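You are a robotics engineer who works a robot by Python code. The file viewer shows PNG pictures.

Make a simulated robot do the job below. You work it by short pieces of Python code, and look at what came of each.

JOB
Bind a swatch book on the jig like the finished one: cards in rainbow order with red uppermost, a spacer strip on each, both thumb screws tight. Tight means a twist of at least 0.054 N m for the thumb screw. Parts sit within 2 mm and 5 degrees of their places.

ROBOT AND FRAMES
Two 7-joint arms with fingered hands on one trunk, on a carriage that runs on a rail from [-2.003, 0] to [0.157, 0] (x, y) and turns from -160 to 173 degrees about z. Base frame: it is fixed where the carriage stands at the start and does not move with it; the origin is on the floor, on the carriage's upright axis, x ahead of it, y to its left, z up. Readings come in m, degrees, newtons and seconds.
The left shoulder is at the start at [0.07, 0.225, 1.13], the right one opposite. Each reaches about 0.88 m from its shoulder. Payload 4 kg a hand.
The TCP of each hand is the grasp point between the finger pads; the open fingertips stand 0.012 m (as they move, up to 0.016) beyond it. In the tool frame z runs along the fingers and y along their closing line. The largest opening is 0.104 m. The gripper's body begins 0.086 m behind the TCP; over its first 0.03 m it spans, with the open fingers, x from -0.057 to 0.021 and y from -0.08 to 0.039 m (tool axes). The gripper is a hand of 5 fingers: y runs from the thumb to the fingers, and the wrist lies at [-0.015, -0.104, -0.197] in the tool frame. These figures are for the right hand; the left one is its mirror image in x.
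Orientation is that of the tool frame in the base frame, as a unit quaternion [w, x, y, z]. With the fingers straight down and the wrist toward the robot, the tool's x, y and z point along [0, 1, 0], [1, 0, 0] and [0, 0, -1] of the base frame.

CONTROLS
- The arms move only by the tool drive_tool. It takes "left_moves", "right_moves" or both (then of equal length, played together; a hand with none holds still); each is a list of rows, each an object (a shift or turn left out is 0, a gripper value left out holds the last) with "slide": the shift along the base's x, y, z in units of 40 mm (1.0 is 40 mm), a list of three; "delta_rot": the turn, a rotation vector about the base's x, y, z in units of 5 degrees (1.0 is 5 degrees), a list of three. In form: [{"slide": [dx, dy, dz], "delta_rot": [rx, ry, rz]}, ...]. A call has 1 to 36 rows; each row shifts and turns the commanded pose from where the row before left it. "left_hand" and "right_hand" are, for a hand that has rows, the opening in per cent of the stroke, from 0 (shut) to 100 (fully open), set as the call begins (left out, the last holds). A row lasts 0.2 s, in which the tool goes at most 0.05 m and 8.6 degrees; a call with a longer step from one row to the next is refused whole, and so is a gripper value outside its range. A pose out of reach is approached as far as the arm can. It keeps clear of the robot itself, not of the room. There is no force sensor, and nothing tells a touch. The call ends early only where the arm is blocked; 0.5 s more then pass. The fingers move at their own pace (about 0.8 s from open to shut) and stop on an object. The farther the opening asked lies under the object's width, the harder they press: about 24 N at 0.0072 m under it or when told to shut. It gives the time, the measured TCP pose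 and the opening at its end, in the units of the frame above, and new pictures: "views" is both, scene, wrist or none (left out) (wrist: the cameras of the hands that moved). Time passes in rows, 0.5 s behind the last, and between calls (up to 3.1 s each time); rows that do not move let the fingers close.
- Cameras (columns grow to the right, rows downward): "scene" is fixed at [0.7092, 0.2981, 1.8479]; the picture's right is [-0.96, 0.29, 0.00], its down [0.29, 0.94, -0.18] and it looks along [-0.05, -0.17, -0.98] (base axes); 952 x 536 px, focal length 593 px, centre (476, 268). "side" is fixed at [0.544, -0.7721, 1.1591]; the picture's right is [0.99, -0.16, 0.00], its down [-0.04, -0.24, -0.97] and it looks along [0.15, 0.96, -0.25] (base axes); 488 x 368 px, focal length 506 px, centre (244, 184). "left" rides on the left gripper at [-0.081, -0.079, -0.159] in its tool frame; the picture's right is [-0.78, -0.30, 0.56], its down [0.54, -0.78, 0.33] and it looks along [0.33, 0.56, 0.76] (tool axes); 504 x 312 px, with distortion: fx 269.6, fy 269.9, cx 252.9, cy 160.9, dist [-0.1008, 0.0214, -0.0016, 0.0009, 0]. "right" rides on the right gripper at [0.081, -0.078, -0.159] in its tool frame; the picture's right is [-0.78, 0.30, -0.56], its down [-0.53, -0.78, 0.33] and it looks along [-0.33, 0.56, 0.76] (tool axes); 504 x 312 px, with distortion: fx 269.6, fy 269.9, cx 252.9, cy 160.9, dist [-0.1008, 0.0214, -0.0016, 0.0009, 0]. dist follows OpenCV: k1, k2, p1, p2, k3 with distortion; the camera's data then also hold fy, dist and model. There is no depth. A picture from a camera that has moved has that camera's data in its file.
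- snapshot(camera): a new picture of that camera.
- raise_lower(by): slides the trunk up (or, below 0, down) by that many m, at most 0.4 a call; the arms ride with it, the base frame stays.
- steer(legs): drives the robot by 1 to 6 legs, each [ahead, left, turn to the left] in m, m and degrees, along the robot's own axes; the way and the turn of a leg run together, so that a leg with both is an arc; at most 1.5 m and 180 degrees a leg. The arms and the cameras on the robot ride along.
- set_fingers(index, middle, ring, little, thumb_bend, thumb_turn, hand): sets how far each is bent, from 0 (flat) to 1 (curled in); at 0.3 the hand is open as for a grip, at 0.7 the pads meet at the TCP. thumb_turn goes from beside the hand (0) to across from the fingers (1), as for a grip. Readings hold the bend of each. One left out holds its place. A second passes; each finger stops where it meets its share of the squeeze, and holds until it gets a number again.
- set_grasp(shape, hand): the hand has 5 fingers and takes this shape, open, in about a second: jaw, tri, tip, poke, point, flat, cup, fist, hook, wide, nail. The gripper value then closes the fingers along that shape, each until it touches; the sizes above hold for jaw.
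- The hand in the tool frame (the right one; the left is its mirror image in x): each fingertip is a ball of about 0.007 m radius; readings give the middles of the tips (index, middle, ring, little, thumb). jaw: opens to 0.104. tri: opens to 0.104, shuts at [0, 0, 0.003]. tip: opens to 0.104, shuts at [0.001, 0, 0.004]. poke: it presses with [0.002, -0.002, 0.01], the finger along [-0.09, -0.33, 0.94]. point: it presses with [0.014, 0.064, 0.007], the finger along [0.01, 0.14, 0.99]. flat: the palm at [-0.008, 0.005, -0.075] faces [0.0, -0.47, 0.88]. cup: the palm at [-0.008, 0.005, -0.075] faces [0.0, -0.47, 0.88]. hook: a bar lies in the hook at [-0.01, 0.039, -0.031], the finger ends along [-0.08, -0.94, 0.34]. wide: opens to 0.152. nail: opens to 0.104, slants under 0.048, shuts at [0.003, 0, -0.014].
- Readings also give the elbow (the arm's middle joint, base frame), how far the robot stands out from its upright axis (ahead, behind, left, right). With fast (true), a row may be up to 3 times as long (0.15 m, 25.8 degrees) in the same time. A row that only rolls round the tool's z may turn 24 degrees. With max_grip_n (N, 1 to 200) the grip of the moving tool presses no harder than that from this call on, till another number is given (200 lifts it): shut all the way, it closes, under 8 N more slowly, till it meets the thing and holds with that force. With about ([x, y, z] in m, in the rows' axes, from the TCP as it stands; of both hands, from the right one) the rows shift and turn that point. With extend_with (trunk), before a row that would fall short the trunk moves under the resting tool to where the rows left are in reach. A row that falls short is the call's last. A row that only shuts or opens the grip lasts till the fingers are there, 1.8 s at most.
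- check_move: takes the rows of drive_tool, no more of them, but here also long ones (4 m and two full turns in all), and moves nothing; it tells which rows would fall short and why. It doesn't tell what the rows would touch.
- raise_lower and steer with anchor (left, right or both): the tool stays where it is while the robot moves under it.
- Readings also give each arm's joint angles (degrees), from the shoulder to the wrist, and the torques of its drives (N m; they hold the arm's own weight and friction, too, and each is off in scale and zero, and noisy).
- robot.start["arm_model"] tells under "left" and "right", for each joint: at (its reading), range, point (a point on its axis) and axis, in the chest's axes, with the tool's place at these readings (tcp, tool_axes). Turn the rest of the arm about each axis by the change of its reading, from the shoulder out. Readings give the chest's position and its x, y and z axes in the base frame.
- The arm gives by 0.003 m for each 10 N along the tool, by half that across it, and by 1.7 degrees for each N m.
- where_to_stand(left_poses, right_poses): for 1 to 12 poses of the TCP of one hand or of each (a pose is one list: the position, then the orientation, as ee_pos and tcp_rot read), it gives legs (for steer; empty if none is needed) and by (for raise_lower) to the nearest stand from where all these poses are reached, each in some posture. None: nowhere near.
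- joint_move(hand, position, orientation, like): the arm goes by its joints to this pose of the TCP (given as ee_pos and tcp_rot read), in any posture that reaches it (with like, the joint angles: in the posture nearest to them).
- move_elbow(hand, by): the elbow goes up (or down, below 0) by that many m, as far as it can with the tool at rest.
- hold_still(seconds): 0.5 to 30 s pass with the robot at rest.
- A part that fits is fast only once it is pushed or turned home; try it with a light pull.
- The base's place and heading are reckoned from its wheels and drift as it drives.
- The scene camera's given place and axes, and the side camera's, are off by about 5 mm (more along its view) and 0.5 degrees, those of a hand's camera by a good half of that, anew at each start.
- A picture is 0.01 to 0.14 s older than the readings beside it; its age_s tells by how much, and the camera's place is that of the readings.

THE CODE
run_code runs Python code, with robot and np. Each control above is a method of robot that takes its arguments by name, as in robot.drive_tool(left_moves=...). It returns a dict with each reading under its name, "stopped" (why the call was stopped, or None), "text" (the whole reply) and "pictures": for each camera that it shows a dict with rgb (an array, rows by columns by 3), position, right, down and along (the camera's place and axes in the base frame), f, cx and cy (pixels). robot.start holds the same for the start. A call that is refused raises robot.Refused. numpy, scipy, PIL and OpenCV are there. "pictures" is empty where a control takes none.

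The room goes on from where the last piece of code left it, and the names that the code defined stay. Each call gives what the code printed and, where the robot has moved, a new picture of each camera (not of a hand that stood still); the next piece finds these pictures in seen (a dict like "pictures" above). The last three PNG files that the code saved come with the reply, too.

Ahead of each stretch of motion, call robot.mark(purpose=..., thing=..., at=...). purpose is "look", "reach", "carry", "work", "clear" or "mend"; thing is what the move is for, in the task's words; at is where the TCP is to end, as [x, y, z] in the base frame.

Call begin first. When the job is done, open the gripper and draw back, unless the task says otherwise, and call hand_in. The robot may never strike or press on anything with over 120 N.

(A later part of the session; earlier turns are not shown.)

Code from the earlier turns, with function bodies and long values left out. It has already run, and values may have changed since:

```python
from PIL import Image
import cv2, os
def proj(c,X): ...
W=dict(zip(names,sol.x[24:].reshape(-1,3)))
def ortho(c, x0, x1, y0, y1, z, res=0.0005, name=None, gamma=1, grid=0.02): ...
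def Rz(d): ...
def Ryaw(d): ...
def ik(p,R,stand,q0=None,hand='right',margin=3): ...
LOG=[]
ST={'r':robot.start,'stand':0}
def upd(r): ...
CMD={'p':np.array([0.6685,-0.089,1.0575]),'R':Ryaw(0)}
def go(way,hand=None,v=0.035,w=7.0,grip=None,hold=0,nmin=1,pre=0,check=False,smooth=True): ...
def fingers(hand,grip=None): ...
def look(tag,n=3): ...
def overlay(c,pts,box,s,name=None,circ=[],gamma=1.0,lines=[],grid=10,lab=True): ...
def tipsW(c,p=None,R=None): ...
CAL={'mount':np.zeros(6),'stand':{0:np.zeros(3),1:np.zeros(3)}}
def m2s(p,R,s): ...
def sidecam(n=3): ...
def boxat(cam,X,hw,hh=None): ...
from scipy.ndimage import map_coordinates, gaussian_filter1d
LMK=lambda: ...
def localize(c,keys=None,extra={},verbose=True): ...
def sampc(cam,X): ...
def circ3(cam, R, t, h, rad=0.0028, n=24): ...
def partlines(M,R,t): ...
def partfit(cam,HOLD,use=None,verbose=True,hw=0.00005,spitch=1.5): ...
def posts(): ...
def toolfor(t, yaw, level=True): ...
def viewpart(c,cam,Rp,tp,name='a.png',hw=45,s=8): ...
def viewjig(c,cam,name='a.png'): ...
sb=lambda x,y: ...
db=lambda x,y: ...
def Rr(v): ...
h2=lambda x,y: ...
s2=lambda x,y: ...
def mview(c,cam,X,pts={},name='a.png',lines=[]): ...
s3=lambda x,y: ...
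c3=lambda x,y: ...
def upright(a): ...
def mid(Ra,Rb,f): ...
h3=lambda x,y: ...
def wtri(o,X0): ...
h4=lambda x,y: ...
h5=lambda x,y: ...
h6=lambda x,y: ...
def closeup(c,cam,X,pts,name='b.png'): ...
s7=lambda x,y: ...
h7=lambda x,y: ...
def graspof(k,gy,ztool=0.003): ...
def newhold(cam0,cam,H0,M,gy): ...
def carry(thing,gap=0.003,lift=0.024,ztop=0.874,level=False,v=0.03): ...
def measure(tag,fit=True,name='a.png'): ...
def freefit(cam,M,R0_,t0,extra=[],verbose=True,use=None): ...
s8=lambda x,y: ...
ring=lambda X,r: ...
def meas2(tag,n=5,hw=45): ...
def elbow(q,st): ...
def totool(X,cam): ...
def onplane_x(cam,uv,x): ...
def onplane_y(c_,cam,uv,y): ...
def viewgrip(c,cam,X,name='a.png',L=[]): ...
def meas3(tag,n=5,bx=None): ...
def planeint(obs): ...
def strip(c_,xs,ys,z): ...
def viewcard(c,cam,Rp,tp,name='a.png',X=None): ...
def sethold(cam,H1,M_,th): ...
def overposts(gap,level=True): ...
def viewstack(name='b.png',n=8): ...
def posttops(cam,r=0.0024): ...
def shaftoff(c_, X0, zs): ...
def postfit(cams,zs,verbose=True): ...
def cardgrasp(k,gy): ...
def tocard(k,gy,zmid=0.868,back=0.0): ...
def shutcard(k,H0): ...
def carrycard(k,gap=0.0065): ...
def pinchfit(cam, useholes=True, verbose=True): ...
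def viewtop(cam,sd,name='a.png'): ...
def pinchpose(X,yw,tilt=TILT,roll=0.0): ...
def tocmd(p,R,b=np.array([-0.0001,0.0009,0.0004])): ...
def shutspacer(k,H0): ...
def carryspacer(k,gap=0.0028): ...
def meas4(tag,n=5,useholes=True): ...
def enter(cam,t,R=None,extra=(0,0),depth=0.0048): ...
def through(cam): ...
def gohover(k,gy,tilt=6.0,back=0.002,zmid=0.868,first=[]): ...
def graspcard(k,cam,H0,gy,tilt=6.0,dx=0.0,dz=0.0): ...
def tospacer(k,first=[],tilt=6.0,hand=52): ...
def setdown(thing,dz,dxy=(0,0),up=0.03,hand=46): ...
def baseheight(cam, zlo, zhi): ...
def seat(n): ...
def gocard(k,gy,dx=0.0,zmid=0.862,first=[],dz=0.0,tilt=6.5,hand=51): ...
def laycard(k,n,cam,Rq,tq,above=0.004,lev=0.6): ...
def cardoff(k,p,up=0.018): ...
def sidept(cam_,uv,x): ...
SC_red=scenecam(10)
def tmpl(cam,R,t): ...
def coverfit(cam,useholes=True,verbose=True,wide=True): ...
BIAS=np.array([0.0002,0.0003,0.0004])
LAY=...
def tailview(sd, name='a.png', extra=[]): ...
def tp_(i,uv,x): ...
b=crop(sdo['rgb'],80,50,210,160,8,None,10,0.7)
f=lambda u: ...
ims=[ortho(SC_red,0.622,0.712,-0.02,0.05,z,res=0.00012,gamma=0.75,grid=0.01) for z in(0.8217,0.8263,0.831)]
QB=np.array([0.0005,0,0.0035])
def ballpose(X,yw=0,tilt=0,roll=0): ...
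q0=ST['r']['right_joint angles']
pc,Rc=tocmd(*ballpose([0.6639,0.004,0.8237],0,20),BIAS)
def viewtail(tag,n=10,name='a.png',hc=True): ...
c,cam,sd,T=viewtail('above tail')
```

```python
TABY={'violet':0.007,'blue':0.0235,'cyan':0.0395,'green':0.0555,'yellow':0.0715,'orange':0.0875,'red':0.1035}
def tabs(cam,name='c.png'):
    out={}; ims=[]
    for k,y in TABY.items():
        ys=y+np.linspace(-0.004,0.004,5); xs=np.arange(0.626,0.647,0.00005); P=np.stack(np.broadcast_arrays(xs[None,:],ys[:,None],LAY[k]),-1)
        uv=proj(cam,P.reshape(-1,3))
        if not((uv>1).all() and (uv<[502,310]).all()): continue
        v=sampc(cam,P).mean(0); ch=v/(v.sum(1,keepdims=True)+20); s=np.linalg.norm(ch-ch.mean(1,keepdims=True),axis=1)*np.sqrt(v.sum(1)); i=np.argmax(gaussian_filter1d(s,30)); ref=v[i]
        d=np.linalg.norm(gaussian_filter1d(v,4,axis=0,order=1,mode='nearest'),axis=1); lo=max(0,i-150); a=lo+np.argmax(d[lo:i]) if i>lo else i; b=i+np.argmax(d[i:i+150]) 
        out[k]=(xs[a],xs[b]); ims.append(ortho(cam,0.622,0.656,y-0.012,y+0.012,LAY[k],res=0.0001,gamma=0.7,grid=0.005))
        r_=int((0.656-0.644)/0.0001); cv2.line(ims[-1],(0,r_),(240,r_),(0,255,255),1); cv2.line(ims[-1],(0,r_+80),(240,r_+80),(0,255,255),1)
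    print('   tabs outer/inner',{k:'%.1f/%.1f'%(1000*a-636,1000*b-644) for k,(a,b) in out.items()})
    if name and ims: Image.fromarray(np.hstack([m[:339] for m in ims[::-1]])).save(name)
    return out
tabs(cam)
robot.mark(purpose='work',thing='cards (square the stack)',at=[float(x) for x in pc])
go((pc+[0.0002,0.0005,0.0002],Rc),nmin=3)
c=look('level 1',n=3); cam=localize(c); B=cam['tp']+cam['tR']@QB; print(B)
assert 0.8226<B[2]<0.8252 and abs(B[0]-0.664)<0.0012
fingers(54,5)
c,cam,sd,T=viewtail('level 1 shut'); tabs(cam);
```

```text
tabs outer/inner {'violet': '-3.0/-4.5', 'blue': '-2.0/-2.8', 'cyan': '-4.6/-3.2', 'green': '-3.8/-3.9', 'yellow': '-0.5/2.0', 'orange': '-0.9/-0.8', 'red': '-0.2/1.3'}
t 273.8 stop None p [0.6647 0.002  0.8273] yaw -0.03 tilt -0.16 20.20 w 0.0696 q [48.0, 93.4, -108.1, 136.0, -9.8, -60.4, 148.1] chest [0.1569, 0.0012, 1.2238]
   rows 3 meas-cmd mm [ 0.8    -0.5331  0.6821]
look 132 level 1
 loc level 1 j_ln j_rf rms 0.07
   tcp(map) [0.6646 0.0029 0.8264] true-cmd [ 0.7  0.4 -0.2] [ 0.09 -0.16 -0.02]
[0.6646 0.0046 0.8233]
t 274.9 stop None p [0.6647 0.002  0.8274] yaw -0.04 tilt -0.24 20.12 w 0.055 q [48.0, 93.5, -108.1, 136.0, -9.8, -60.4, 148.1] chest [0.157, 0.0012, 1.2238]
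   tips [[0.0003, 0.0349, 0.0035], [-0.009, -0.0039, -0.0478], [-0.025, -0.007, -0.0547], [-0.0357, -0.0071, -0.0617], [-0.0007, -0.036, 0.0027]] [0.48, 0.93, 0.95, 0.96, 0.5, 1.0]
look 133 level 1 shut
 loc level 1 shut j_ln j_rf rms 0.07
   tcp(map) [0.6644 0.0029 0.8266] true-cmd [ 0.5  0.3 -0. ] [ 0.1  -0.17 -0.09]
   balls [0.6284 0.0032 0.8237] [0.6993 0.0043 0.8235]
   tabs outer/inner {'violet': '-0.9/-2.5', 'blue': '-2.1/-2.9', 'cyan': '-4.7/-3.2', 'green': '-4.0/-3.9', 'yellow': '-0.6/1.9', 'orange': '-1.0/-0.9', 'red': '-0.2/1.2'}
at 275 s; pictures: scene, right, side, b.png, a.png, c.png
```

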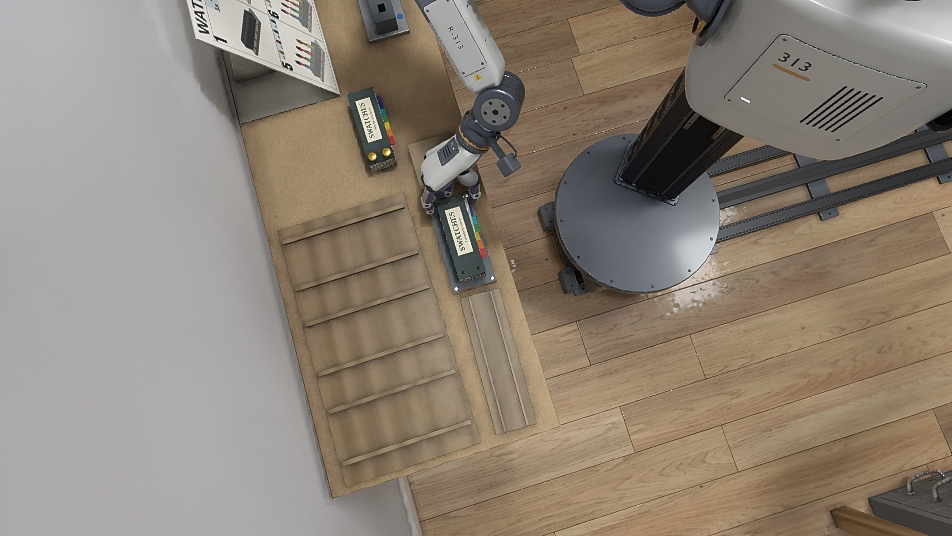

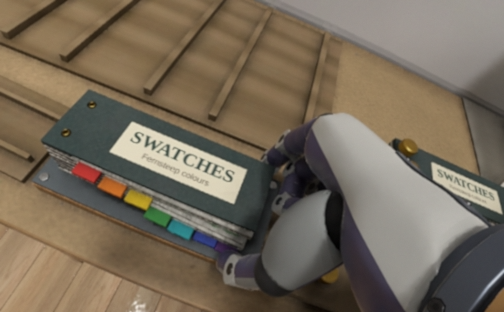

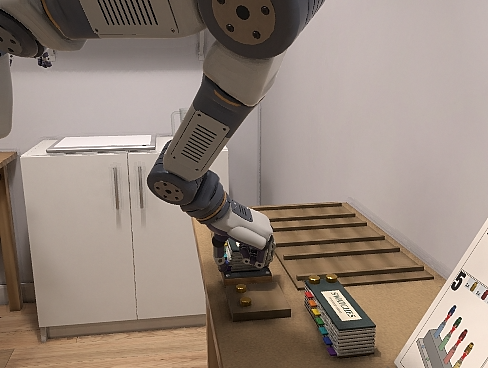

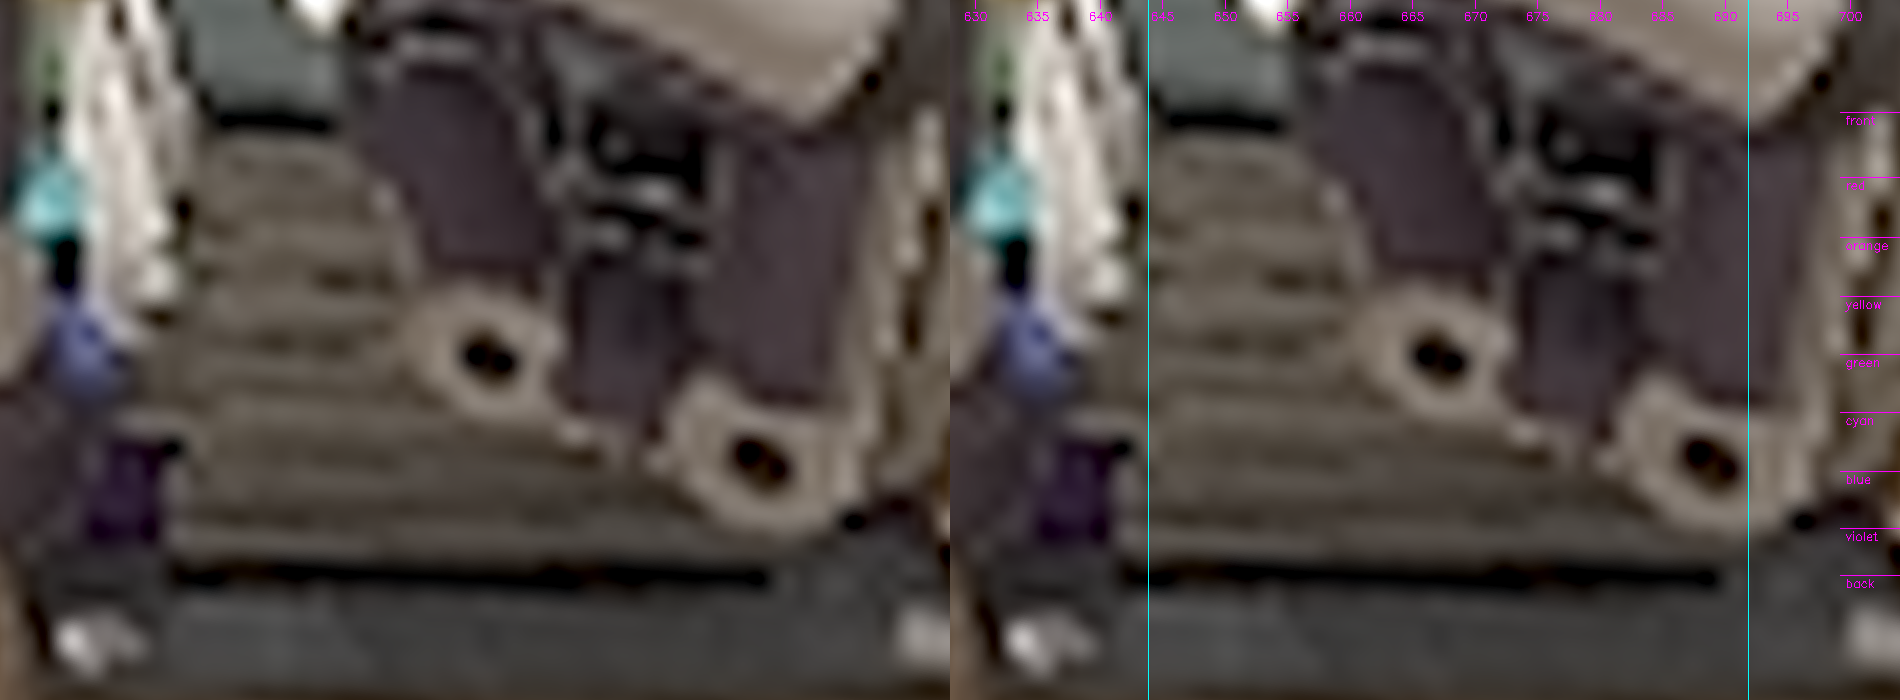

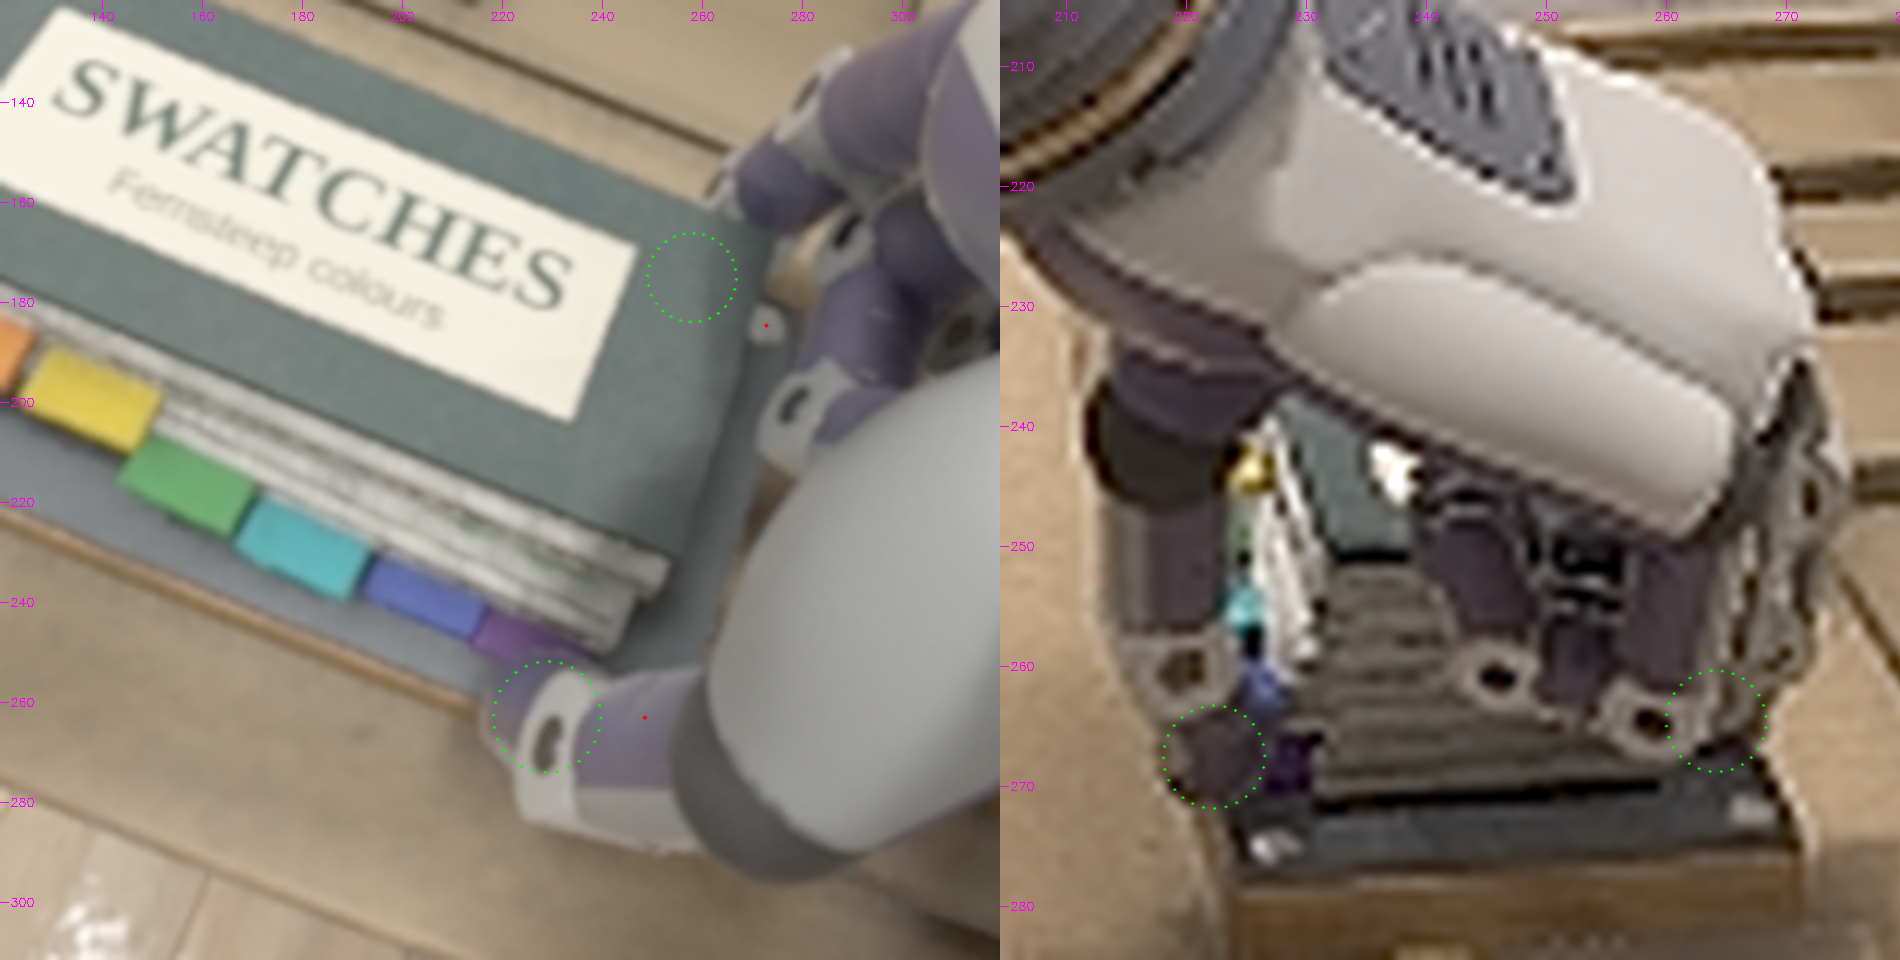

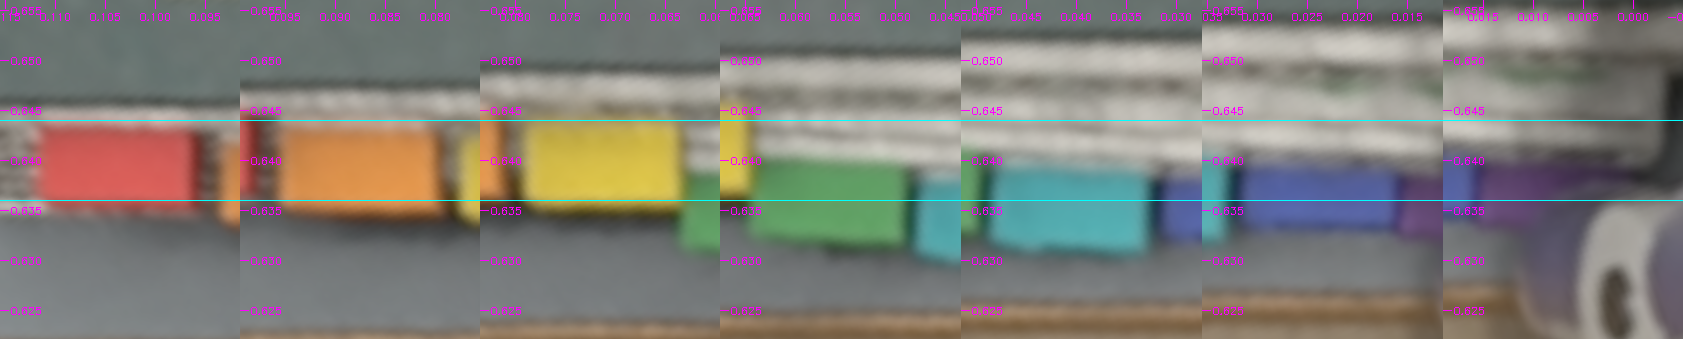

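```python
def level(z,x,pct,pre_hand=None,y=0.004,tilt=20.0,tag=''):
    err=m2s(cam['tp'],cam['tR'],CAL['stand'][ST['stand']])[0]-CMD['p']; pc,Rc=tocmd(*ballpose([x,y,z],0,tilt),0.7*err+0.3*BIAS)
    robot.mark(purpose='work',thing='cards (square the stack)',at=[float(v) for v in pc])
    p=CMD['p']; go([(p*[1,1,0]+[0,0,p[2]+0.6*(pc[2]-p[2])],Rc),(pc,Rc)],hand=pre_hand,pre=0 if pre_hand is None else 1,nmin=2)
    c=look('level '+tag,n=3); cm_=localize(c); B=cm_['tp']+cm_['tR']@QB; print('   middle',B)
    assert abs(B[2]-z)<0.001 and abs(B[0]-x)<0.0012
    fingers(pct,5); out=viewtail('level shut '+tag); tabs(out[1]); return out
c,cam,sd,T=level(0.8302,0.6678,45,tag='2')
```

```text
t 275.8 stop None p [0.6674 0.0041 0.833 ] yaw -0.04 tilt -0.24 20.12 w 0.055 q [48.4, 94.5, -107.3, 136.4, -8.5, -59.6, 146.8] chest [0.1568, 0.0012, 1.2238]
   rows 3 meas-cmd mm [-0.0038  2.0922 -0.223 ]
look 134 level 2
 loc level 2 j_ln j_rf rms 0.09
   tcp(map) [0.6678 0.003  0.8326] true-cmd [ 0.4  1.  -0.6] [ 0.04 -0.18 -0.04]
   middle [0.6678 0.0047 0.8295]
t 277.4 stop None p [0.6675 0.0039 0.833 ] yaw -0.04 tilt -0.24 20.12 w 0.043 q [48.4, 94.5, -107.2, 136.4, -8.5, -59.6, 146.9] chest [0.1569, 0.0012, 1.2238]
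   tips [[-0.0003, 0.0297, 0.0039], [-0.0099, -0.0035, -0.0519], [-0.0247, -0.0053, -0.0602], [-0.0377, -0.0074, -0.0649], [-0.0002, -0.0297, 0.0026]] [0.52, 0.96, 0.98, 0.99, 0.53, 1.0]
look 135 level shut 2
 loc level shut 2 j_ln j_rf rms 0.09
   tcp(map) [0.6677 0.0028 0.8325] true-cmd [ 0.3  0.8 -0.7] [ 0.06 -0.17 -0.08]
   balls [0.6381 0.0035 0.8299] [0.6975 0.0038 0.8288]
   tabs outer/inner {'violet': '-10.0/-17.6', 'blue': '-1.1/-1.7', 'cyan': '-0.8/-0.9', 'green': '-0.4/-0.4', 'yellow': '0.2/2.4', 'orange': '-0.4/-0.2', 'red': '0.2/1.6'}
at 278 s; pictures: scene, right, side, b.png, a.png, c.png
```

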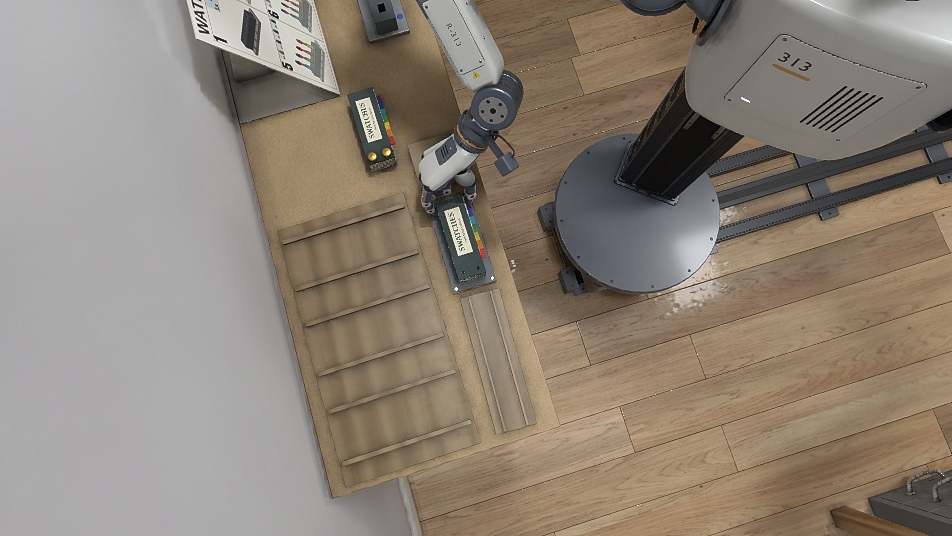

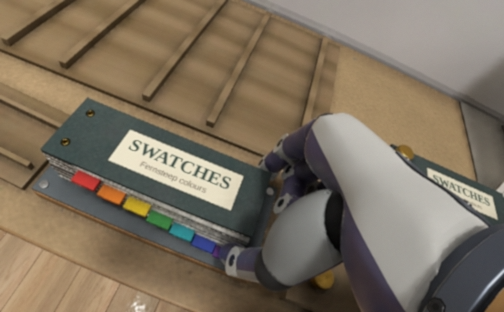

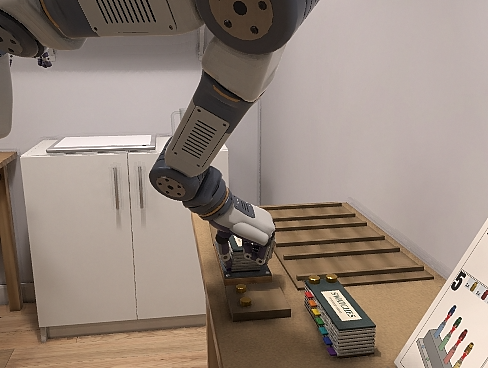

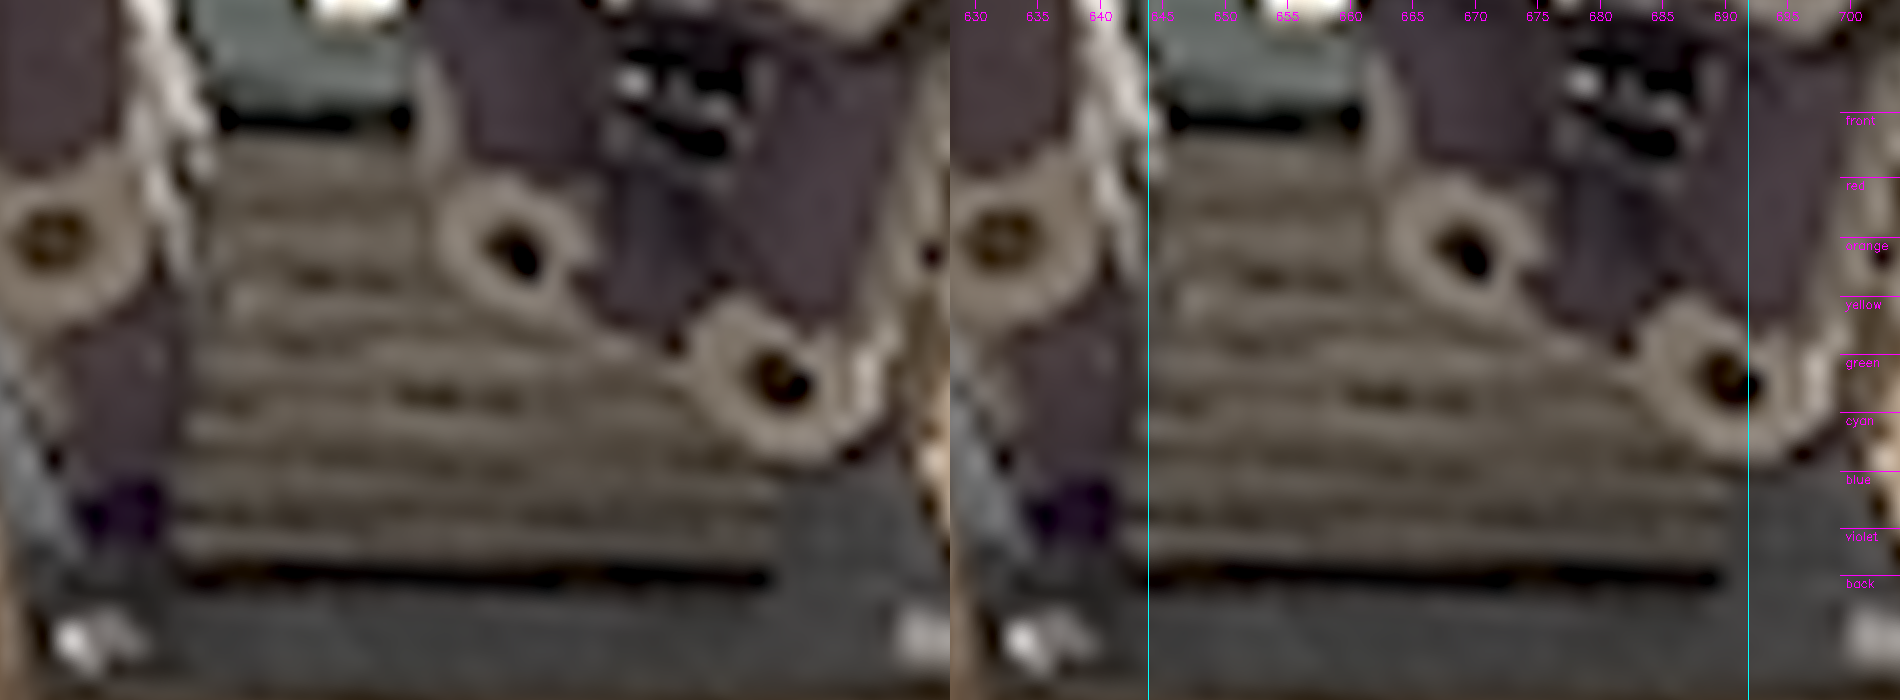

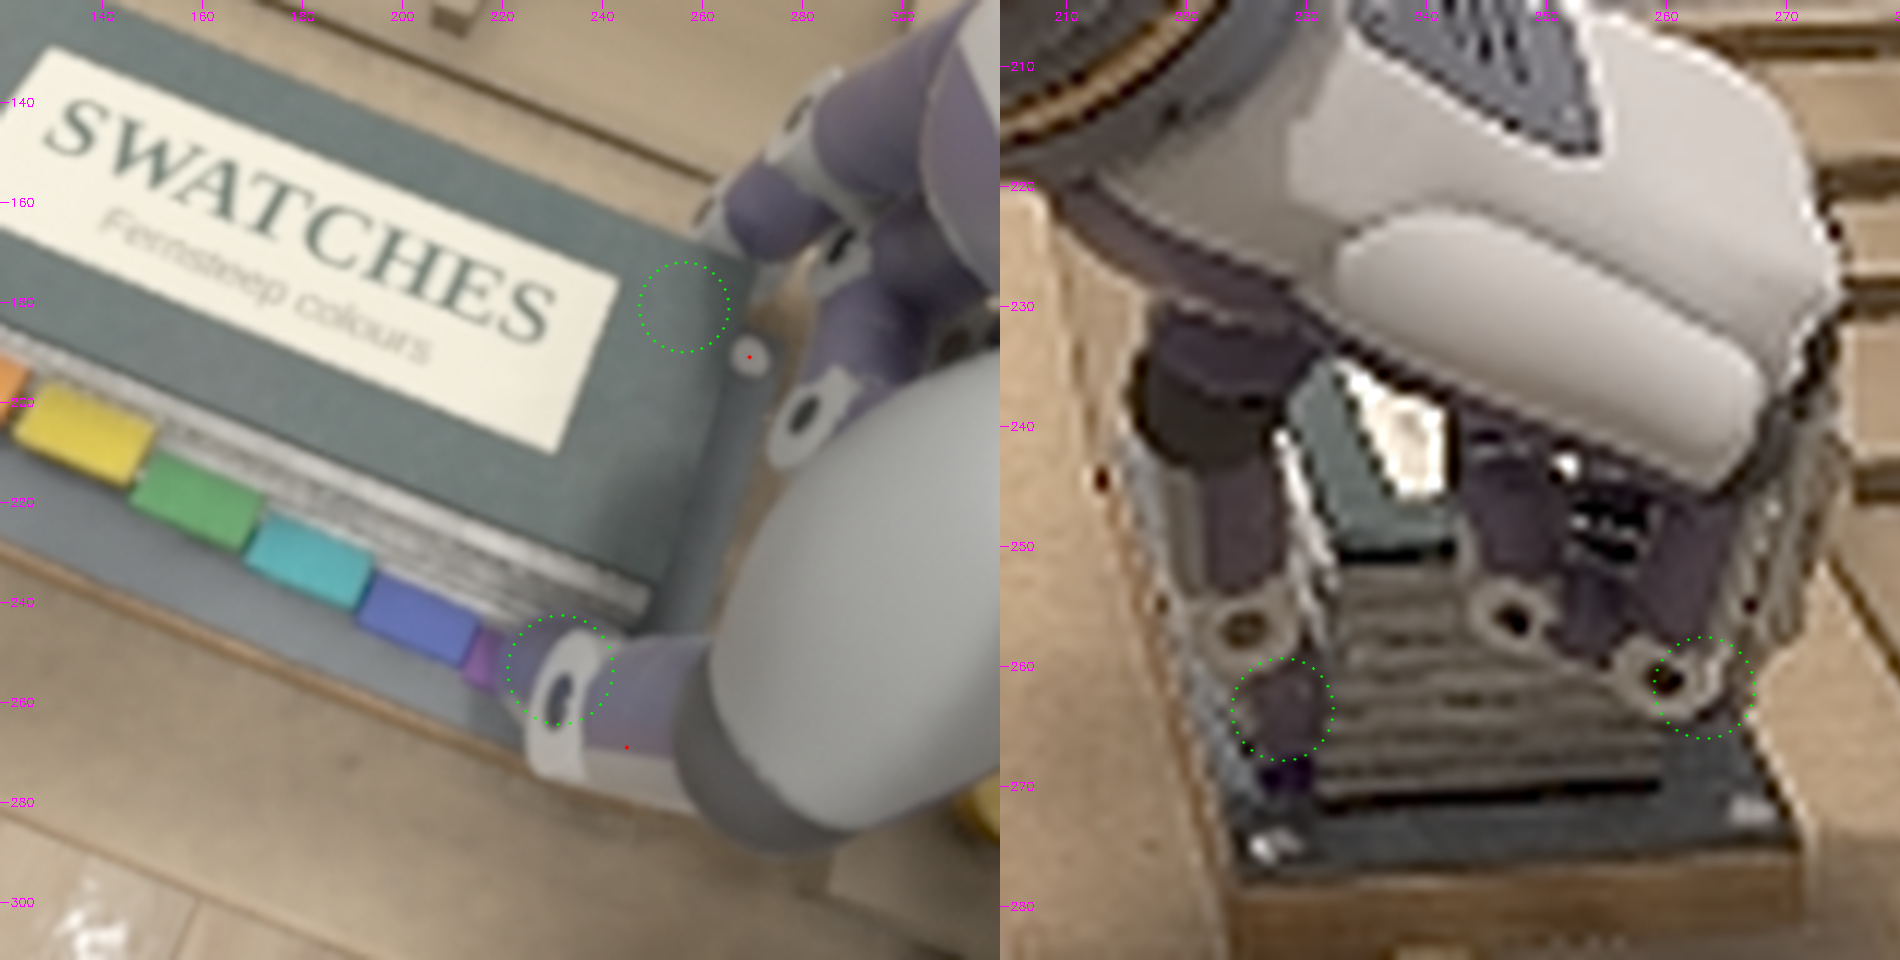

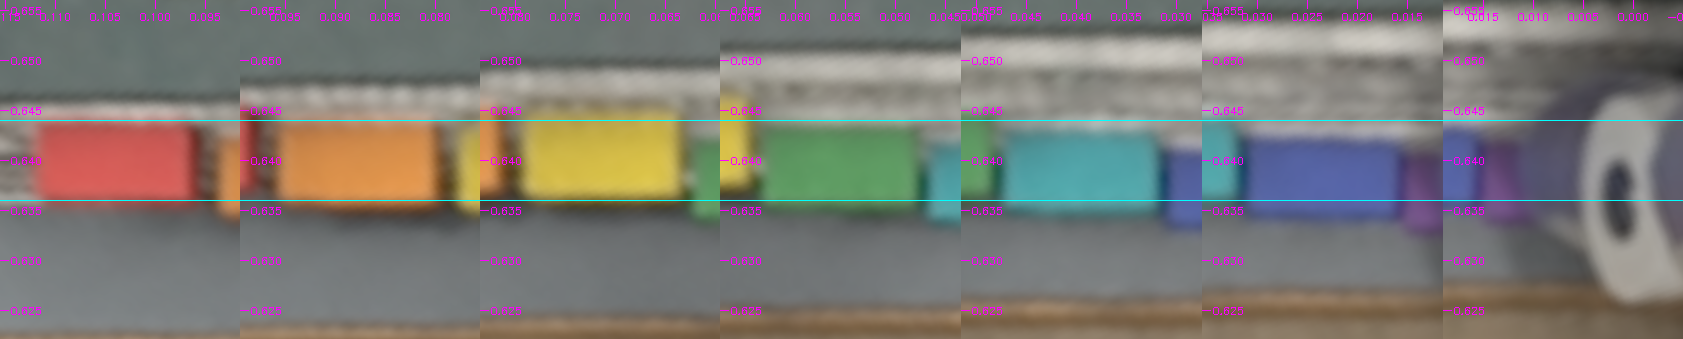

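```python
S1=W['scr1'].copy(); pc,Rc=tocmd(*ballpose([S1[0],S1[1],0.8226],40,0),BIAS)
p=CMD['p'].copy(); Rm_=ballpose(S1,12,12)[1]
way=[(p+[0,-0.008,0.004],CMD['R']),(p+[-0.001,-0.024,0.011],ballpose(S1,2,18)[1]),(pc+[0.003,0.012,0.022],ballpose(S1,28,5)[1]),(pc+[0,0,0.016],Rc)]
go(way,v=0.03,check=True)
robot.mark(purpose='reach',thing='thumb screw',at=[float(x) for x in pc])
go(way,v=0.03,hand=52,pre=1)
c=look('hover scr1',n=8); cam=localize(c); T=tipsW(c,cam['tp'],cam['tR'])
sd=sidecam(12); tailview(sd,'b.png')
a=overlay(cam,{k:W[k] for k in('scr1','scr2','j_rn','j_rf')},(0,0,504,312),3,'c.png',[(T[j],0.007) for j in(0,4)],gamma=0.7,grid=0,lab=False)
a=overlay(cam,{},boxat(cam,S1,24),20,None,gamma=0.8,lines=[ring(S1,0.008),ring(S1-[0,0,0.006],0.008)]); b=overlay(cam,{},boxat(cam,S1,23),20,None,gamma=0.8)
Image.fromarray(np.hstack([a[:920],b[:920]])).save('a.png')
```

```text
every row is in reach
right fingertips at the last pose, as now bent (base frame): [[0.671, -0.05, 0.838], [0.652, -0.078, 0.893], [0.661, -0.092, 0.901], [0.667, -0.102, 0.907], [0.626, -0.088, 0.839]]
t 280.8 stop None p [ 0.6487 -0.0686  0.8417] yaw 40.30 tilt -0.22 0.35 w 0.0541 q [41.1, 109.3, -104.2, 136.3, -17.1, -34.1, 109.3] chest [0.1565, 0.0001, 1.2272]
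   rows 11 meas-cmd mm [ 0.0166 -0.2361  0.    ]
look 136 hover scr1
 loc hover scr1 j_rf j_rn rms 0.14
   tcp(map) [ 0.648  -0.0684  0.8415] true-cmd [-0.7 -0.  -0.2] [0.29 0.04 0.16]
Traceback (most recent call last):
  File "code174", line 10, in <module>
    a=overlay(cam,{},boxat(cam,S1,24),20,None,gamma=0.8,lines=[ring(S1,0.008),ring(S1-[0,0,0.006],0.008)]); b=overlay(cam,{},boxat(cam,S1,23),20,None,gamma=0.8)
                                                               ~~~~^^^^^^^^^^
  File "code76", line 3, in <lambda>
    th=np.linspace(0,2*np.pi,24); ring=lambda X,r:X+r*np.c_[np.cos(th),np.sin(th),0*th]
                                                      ~~~~~^^^^^^^^^^^^^^^^^^^^^^^^^^^^
ValueError: all the input array dimensions except for the concatenation axis must match exactly, but along dimension 0, the array at index 0 has size 2 and the array at index 2 has size 0
at 281 s; pictures: scene, right, side, b.png, c.png
```

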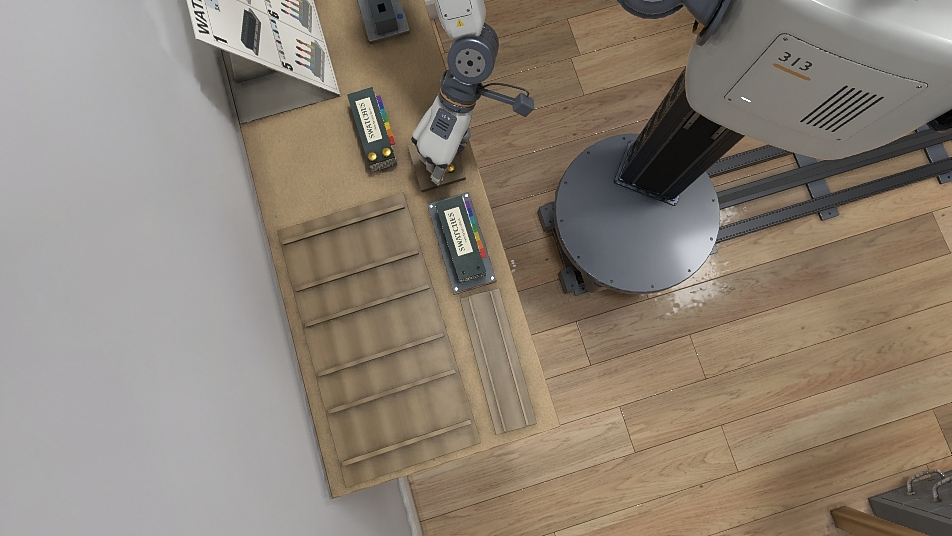

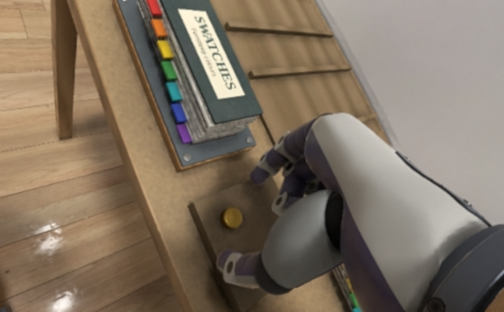

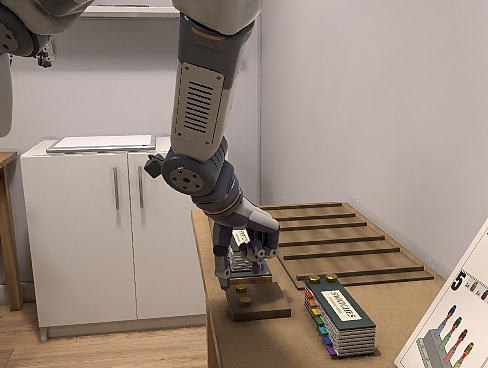

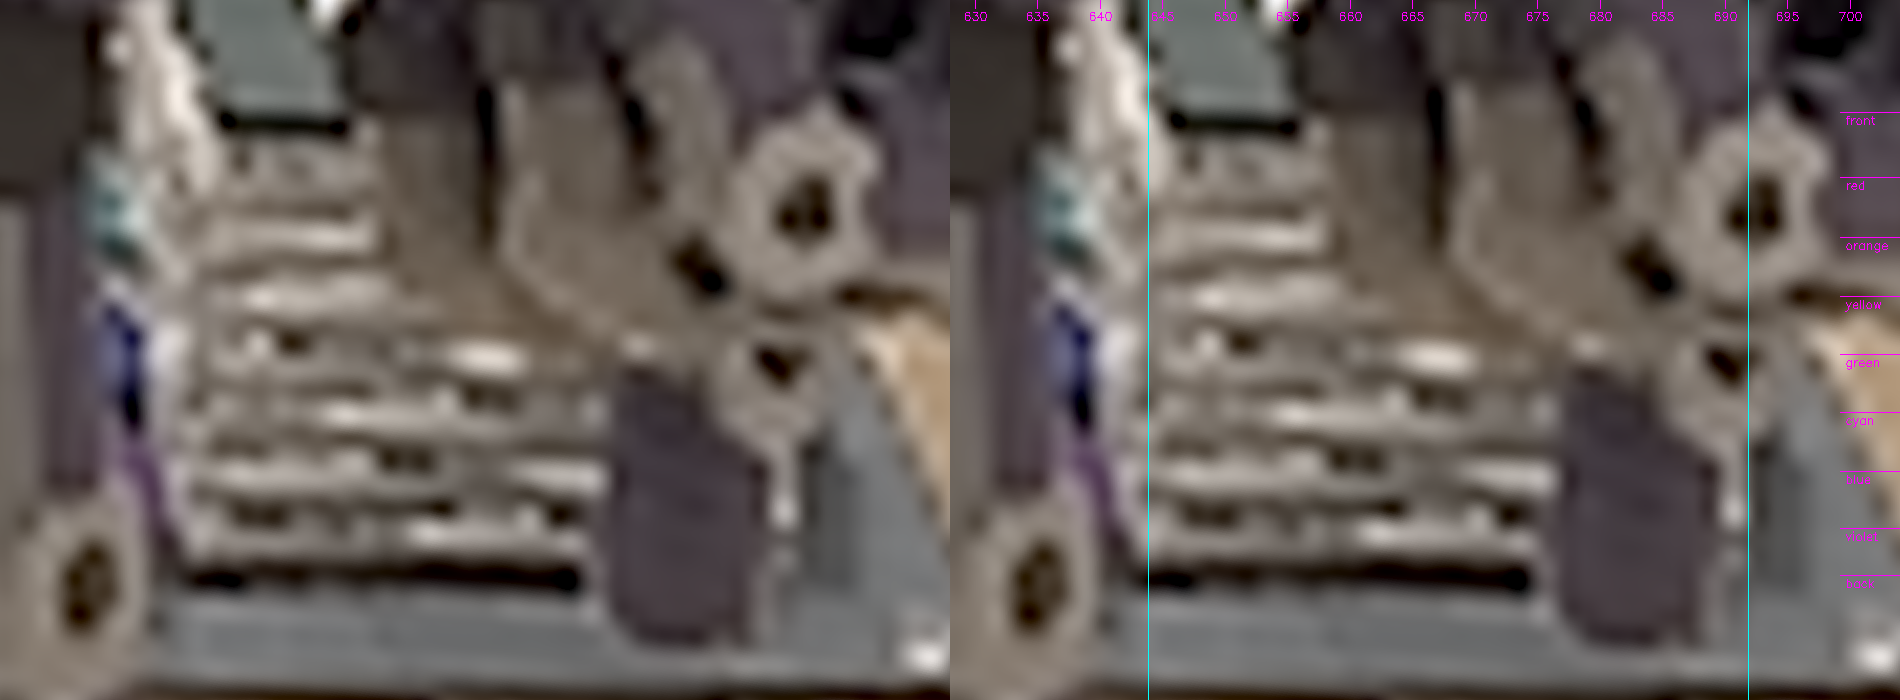

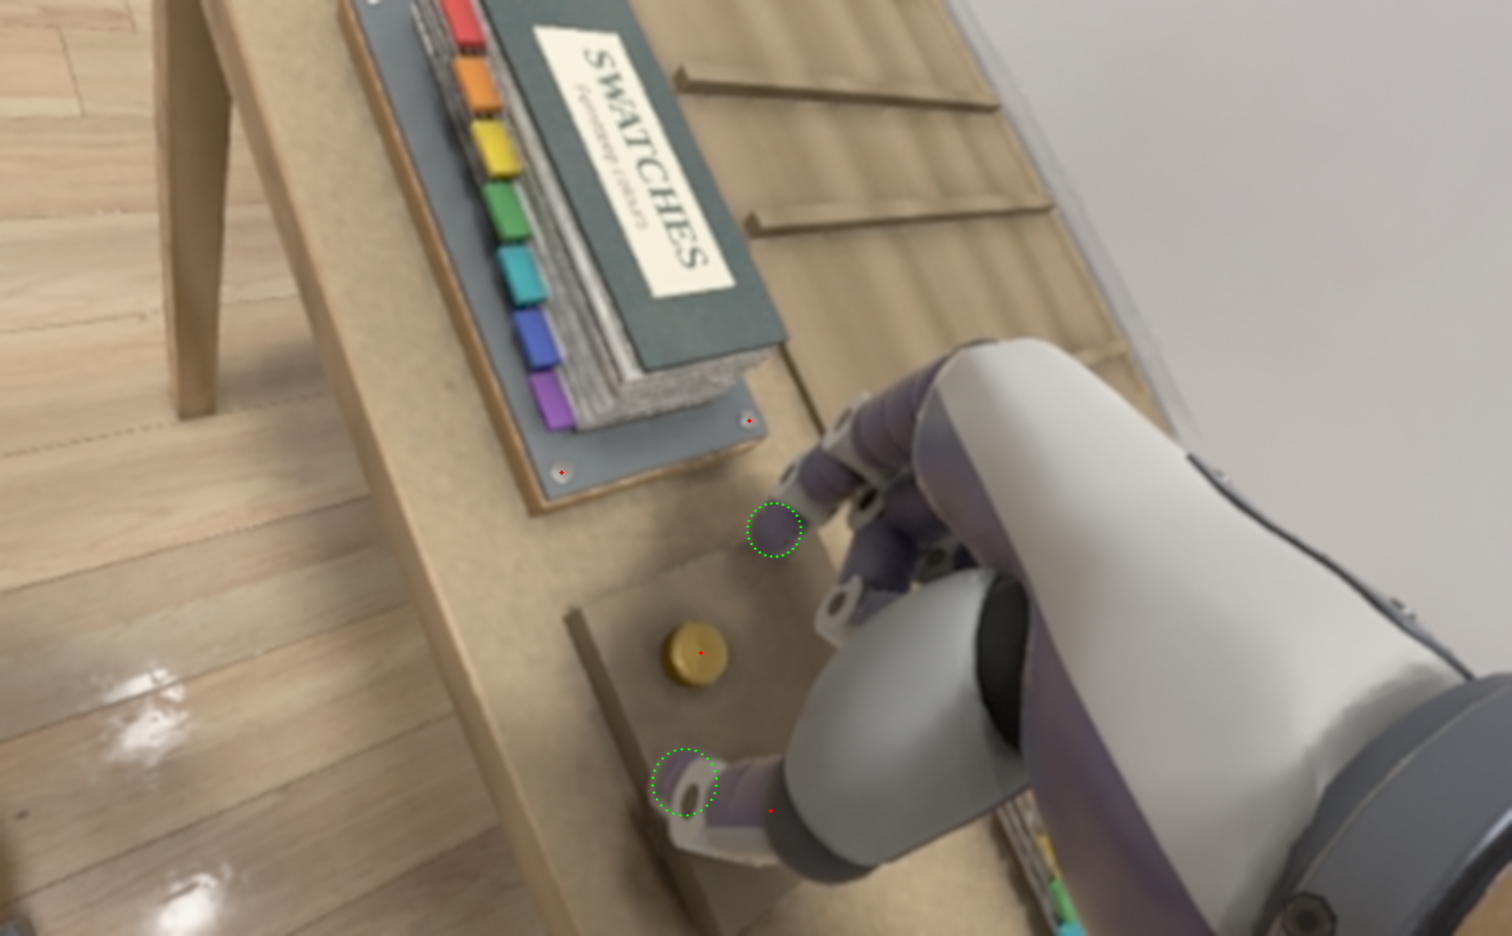

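```python
def ring(X,r,R=np.eye(3)):
    a=np.linspace(0,2*np.pi,33); return X+r*np.c_[np.cos(a),np.sin(a),0*a]@R.T
a=overlay(cam,{},boxat(cam,S1,23),20,None,gamma=0.8,lines=[ring(S1,0.008),ring(S1-[0,0,0.006],0.008)]); b=overlay(cam,{},boxat(cam,S1,23),20,None,gamma=0.8)
Image.fromarray(np.hstack([a[:920],b[:920]])).save('a.png')
a=overlay(sd,{},(230,278,256,310),30,None,gamma=0.8,lines=[ring(W[k]-[0,0,dz],0.008) for k in('scr1','scr2') for dz in(0,0.006)],lab=False); b=overlay(sd,{},(230,278,256,310),30,None,gamma=0.8)
Image.fromarray(np.hstack([a,b])).save('b.png')
```

```text
at 281 s; pictures: a.png, b.png
```

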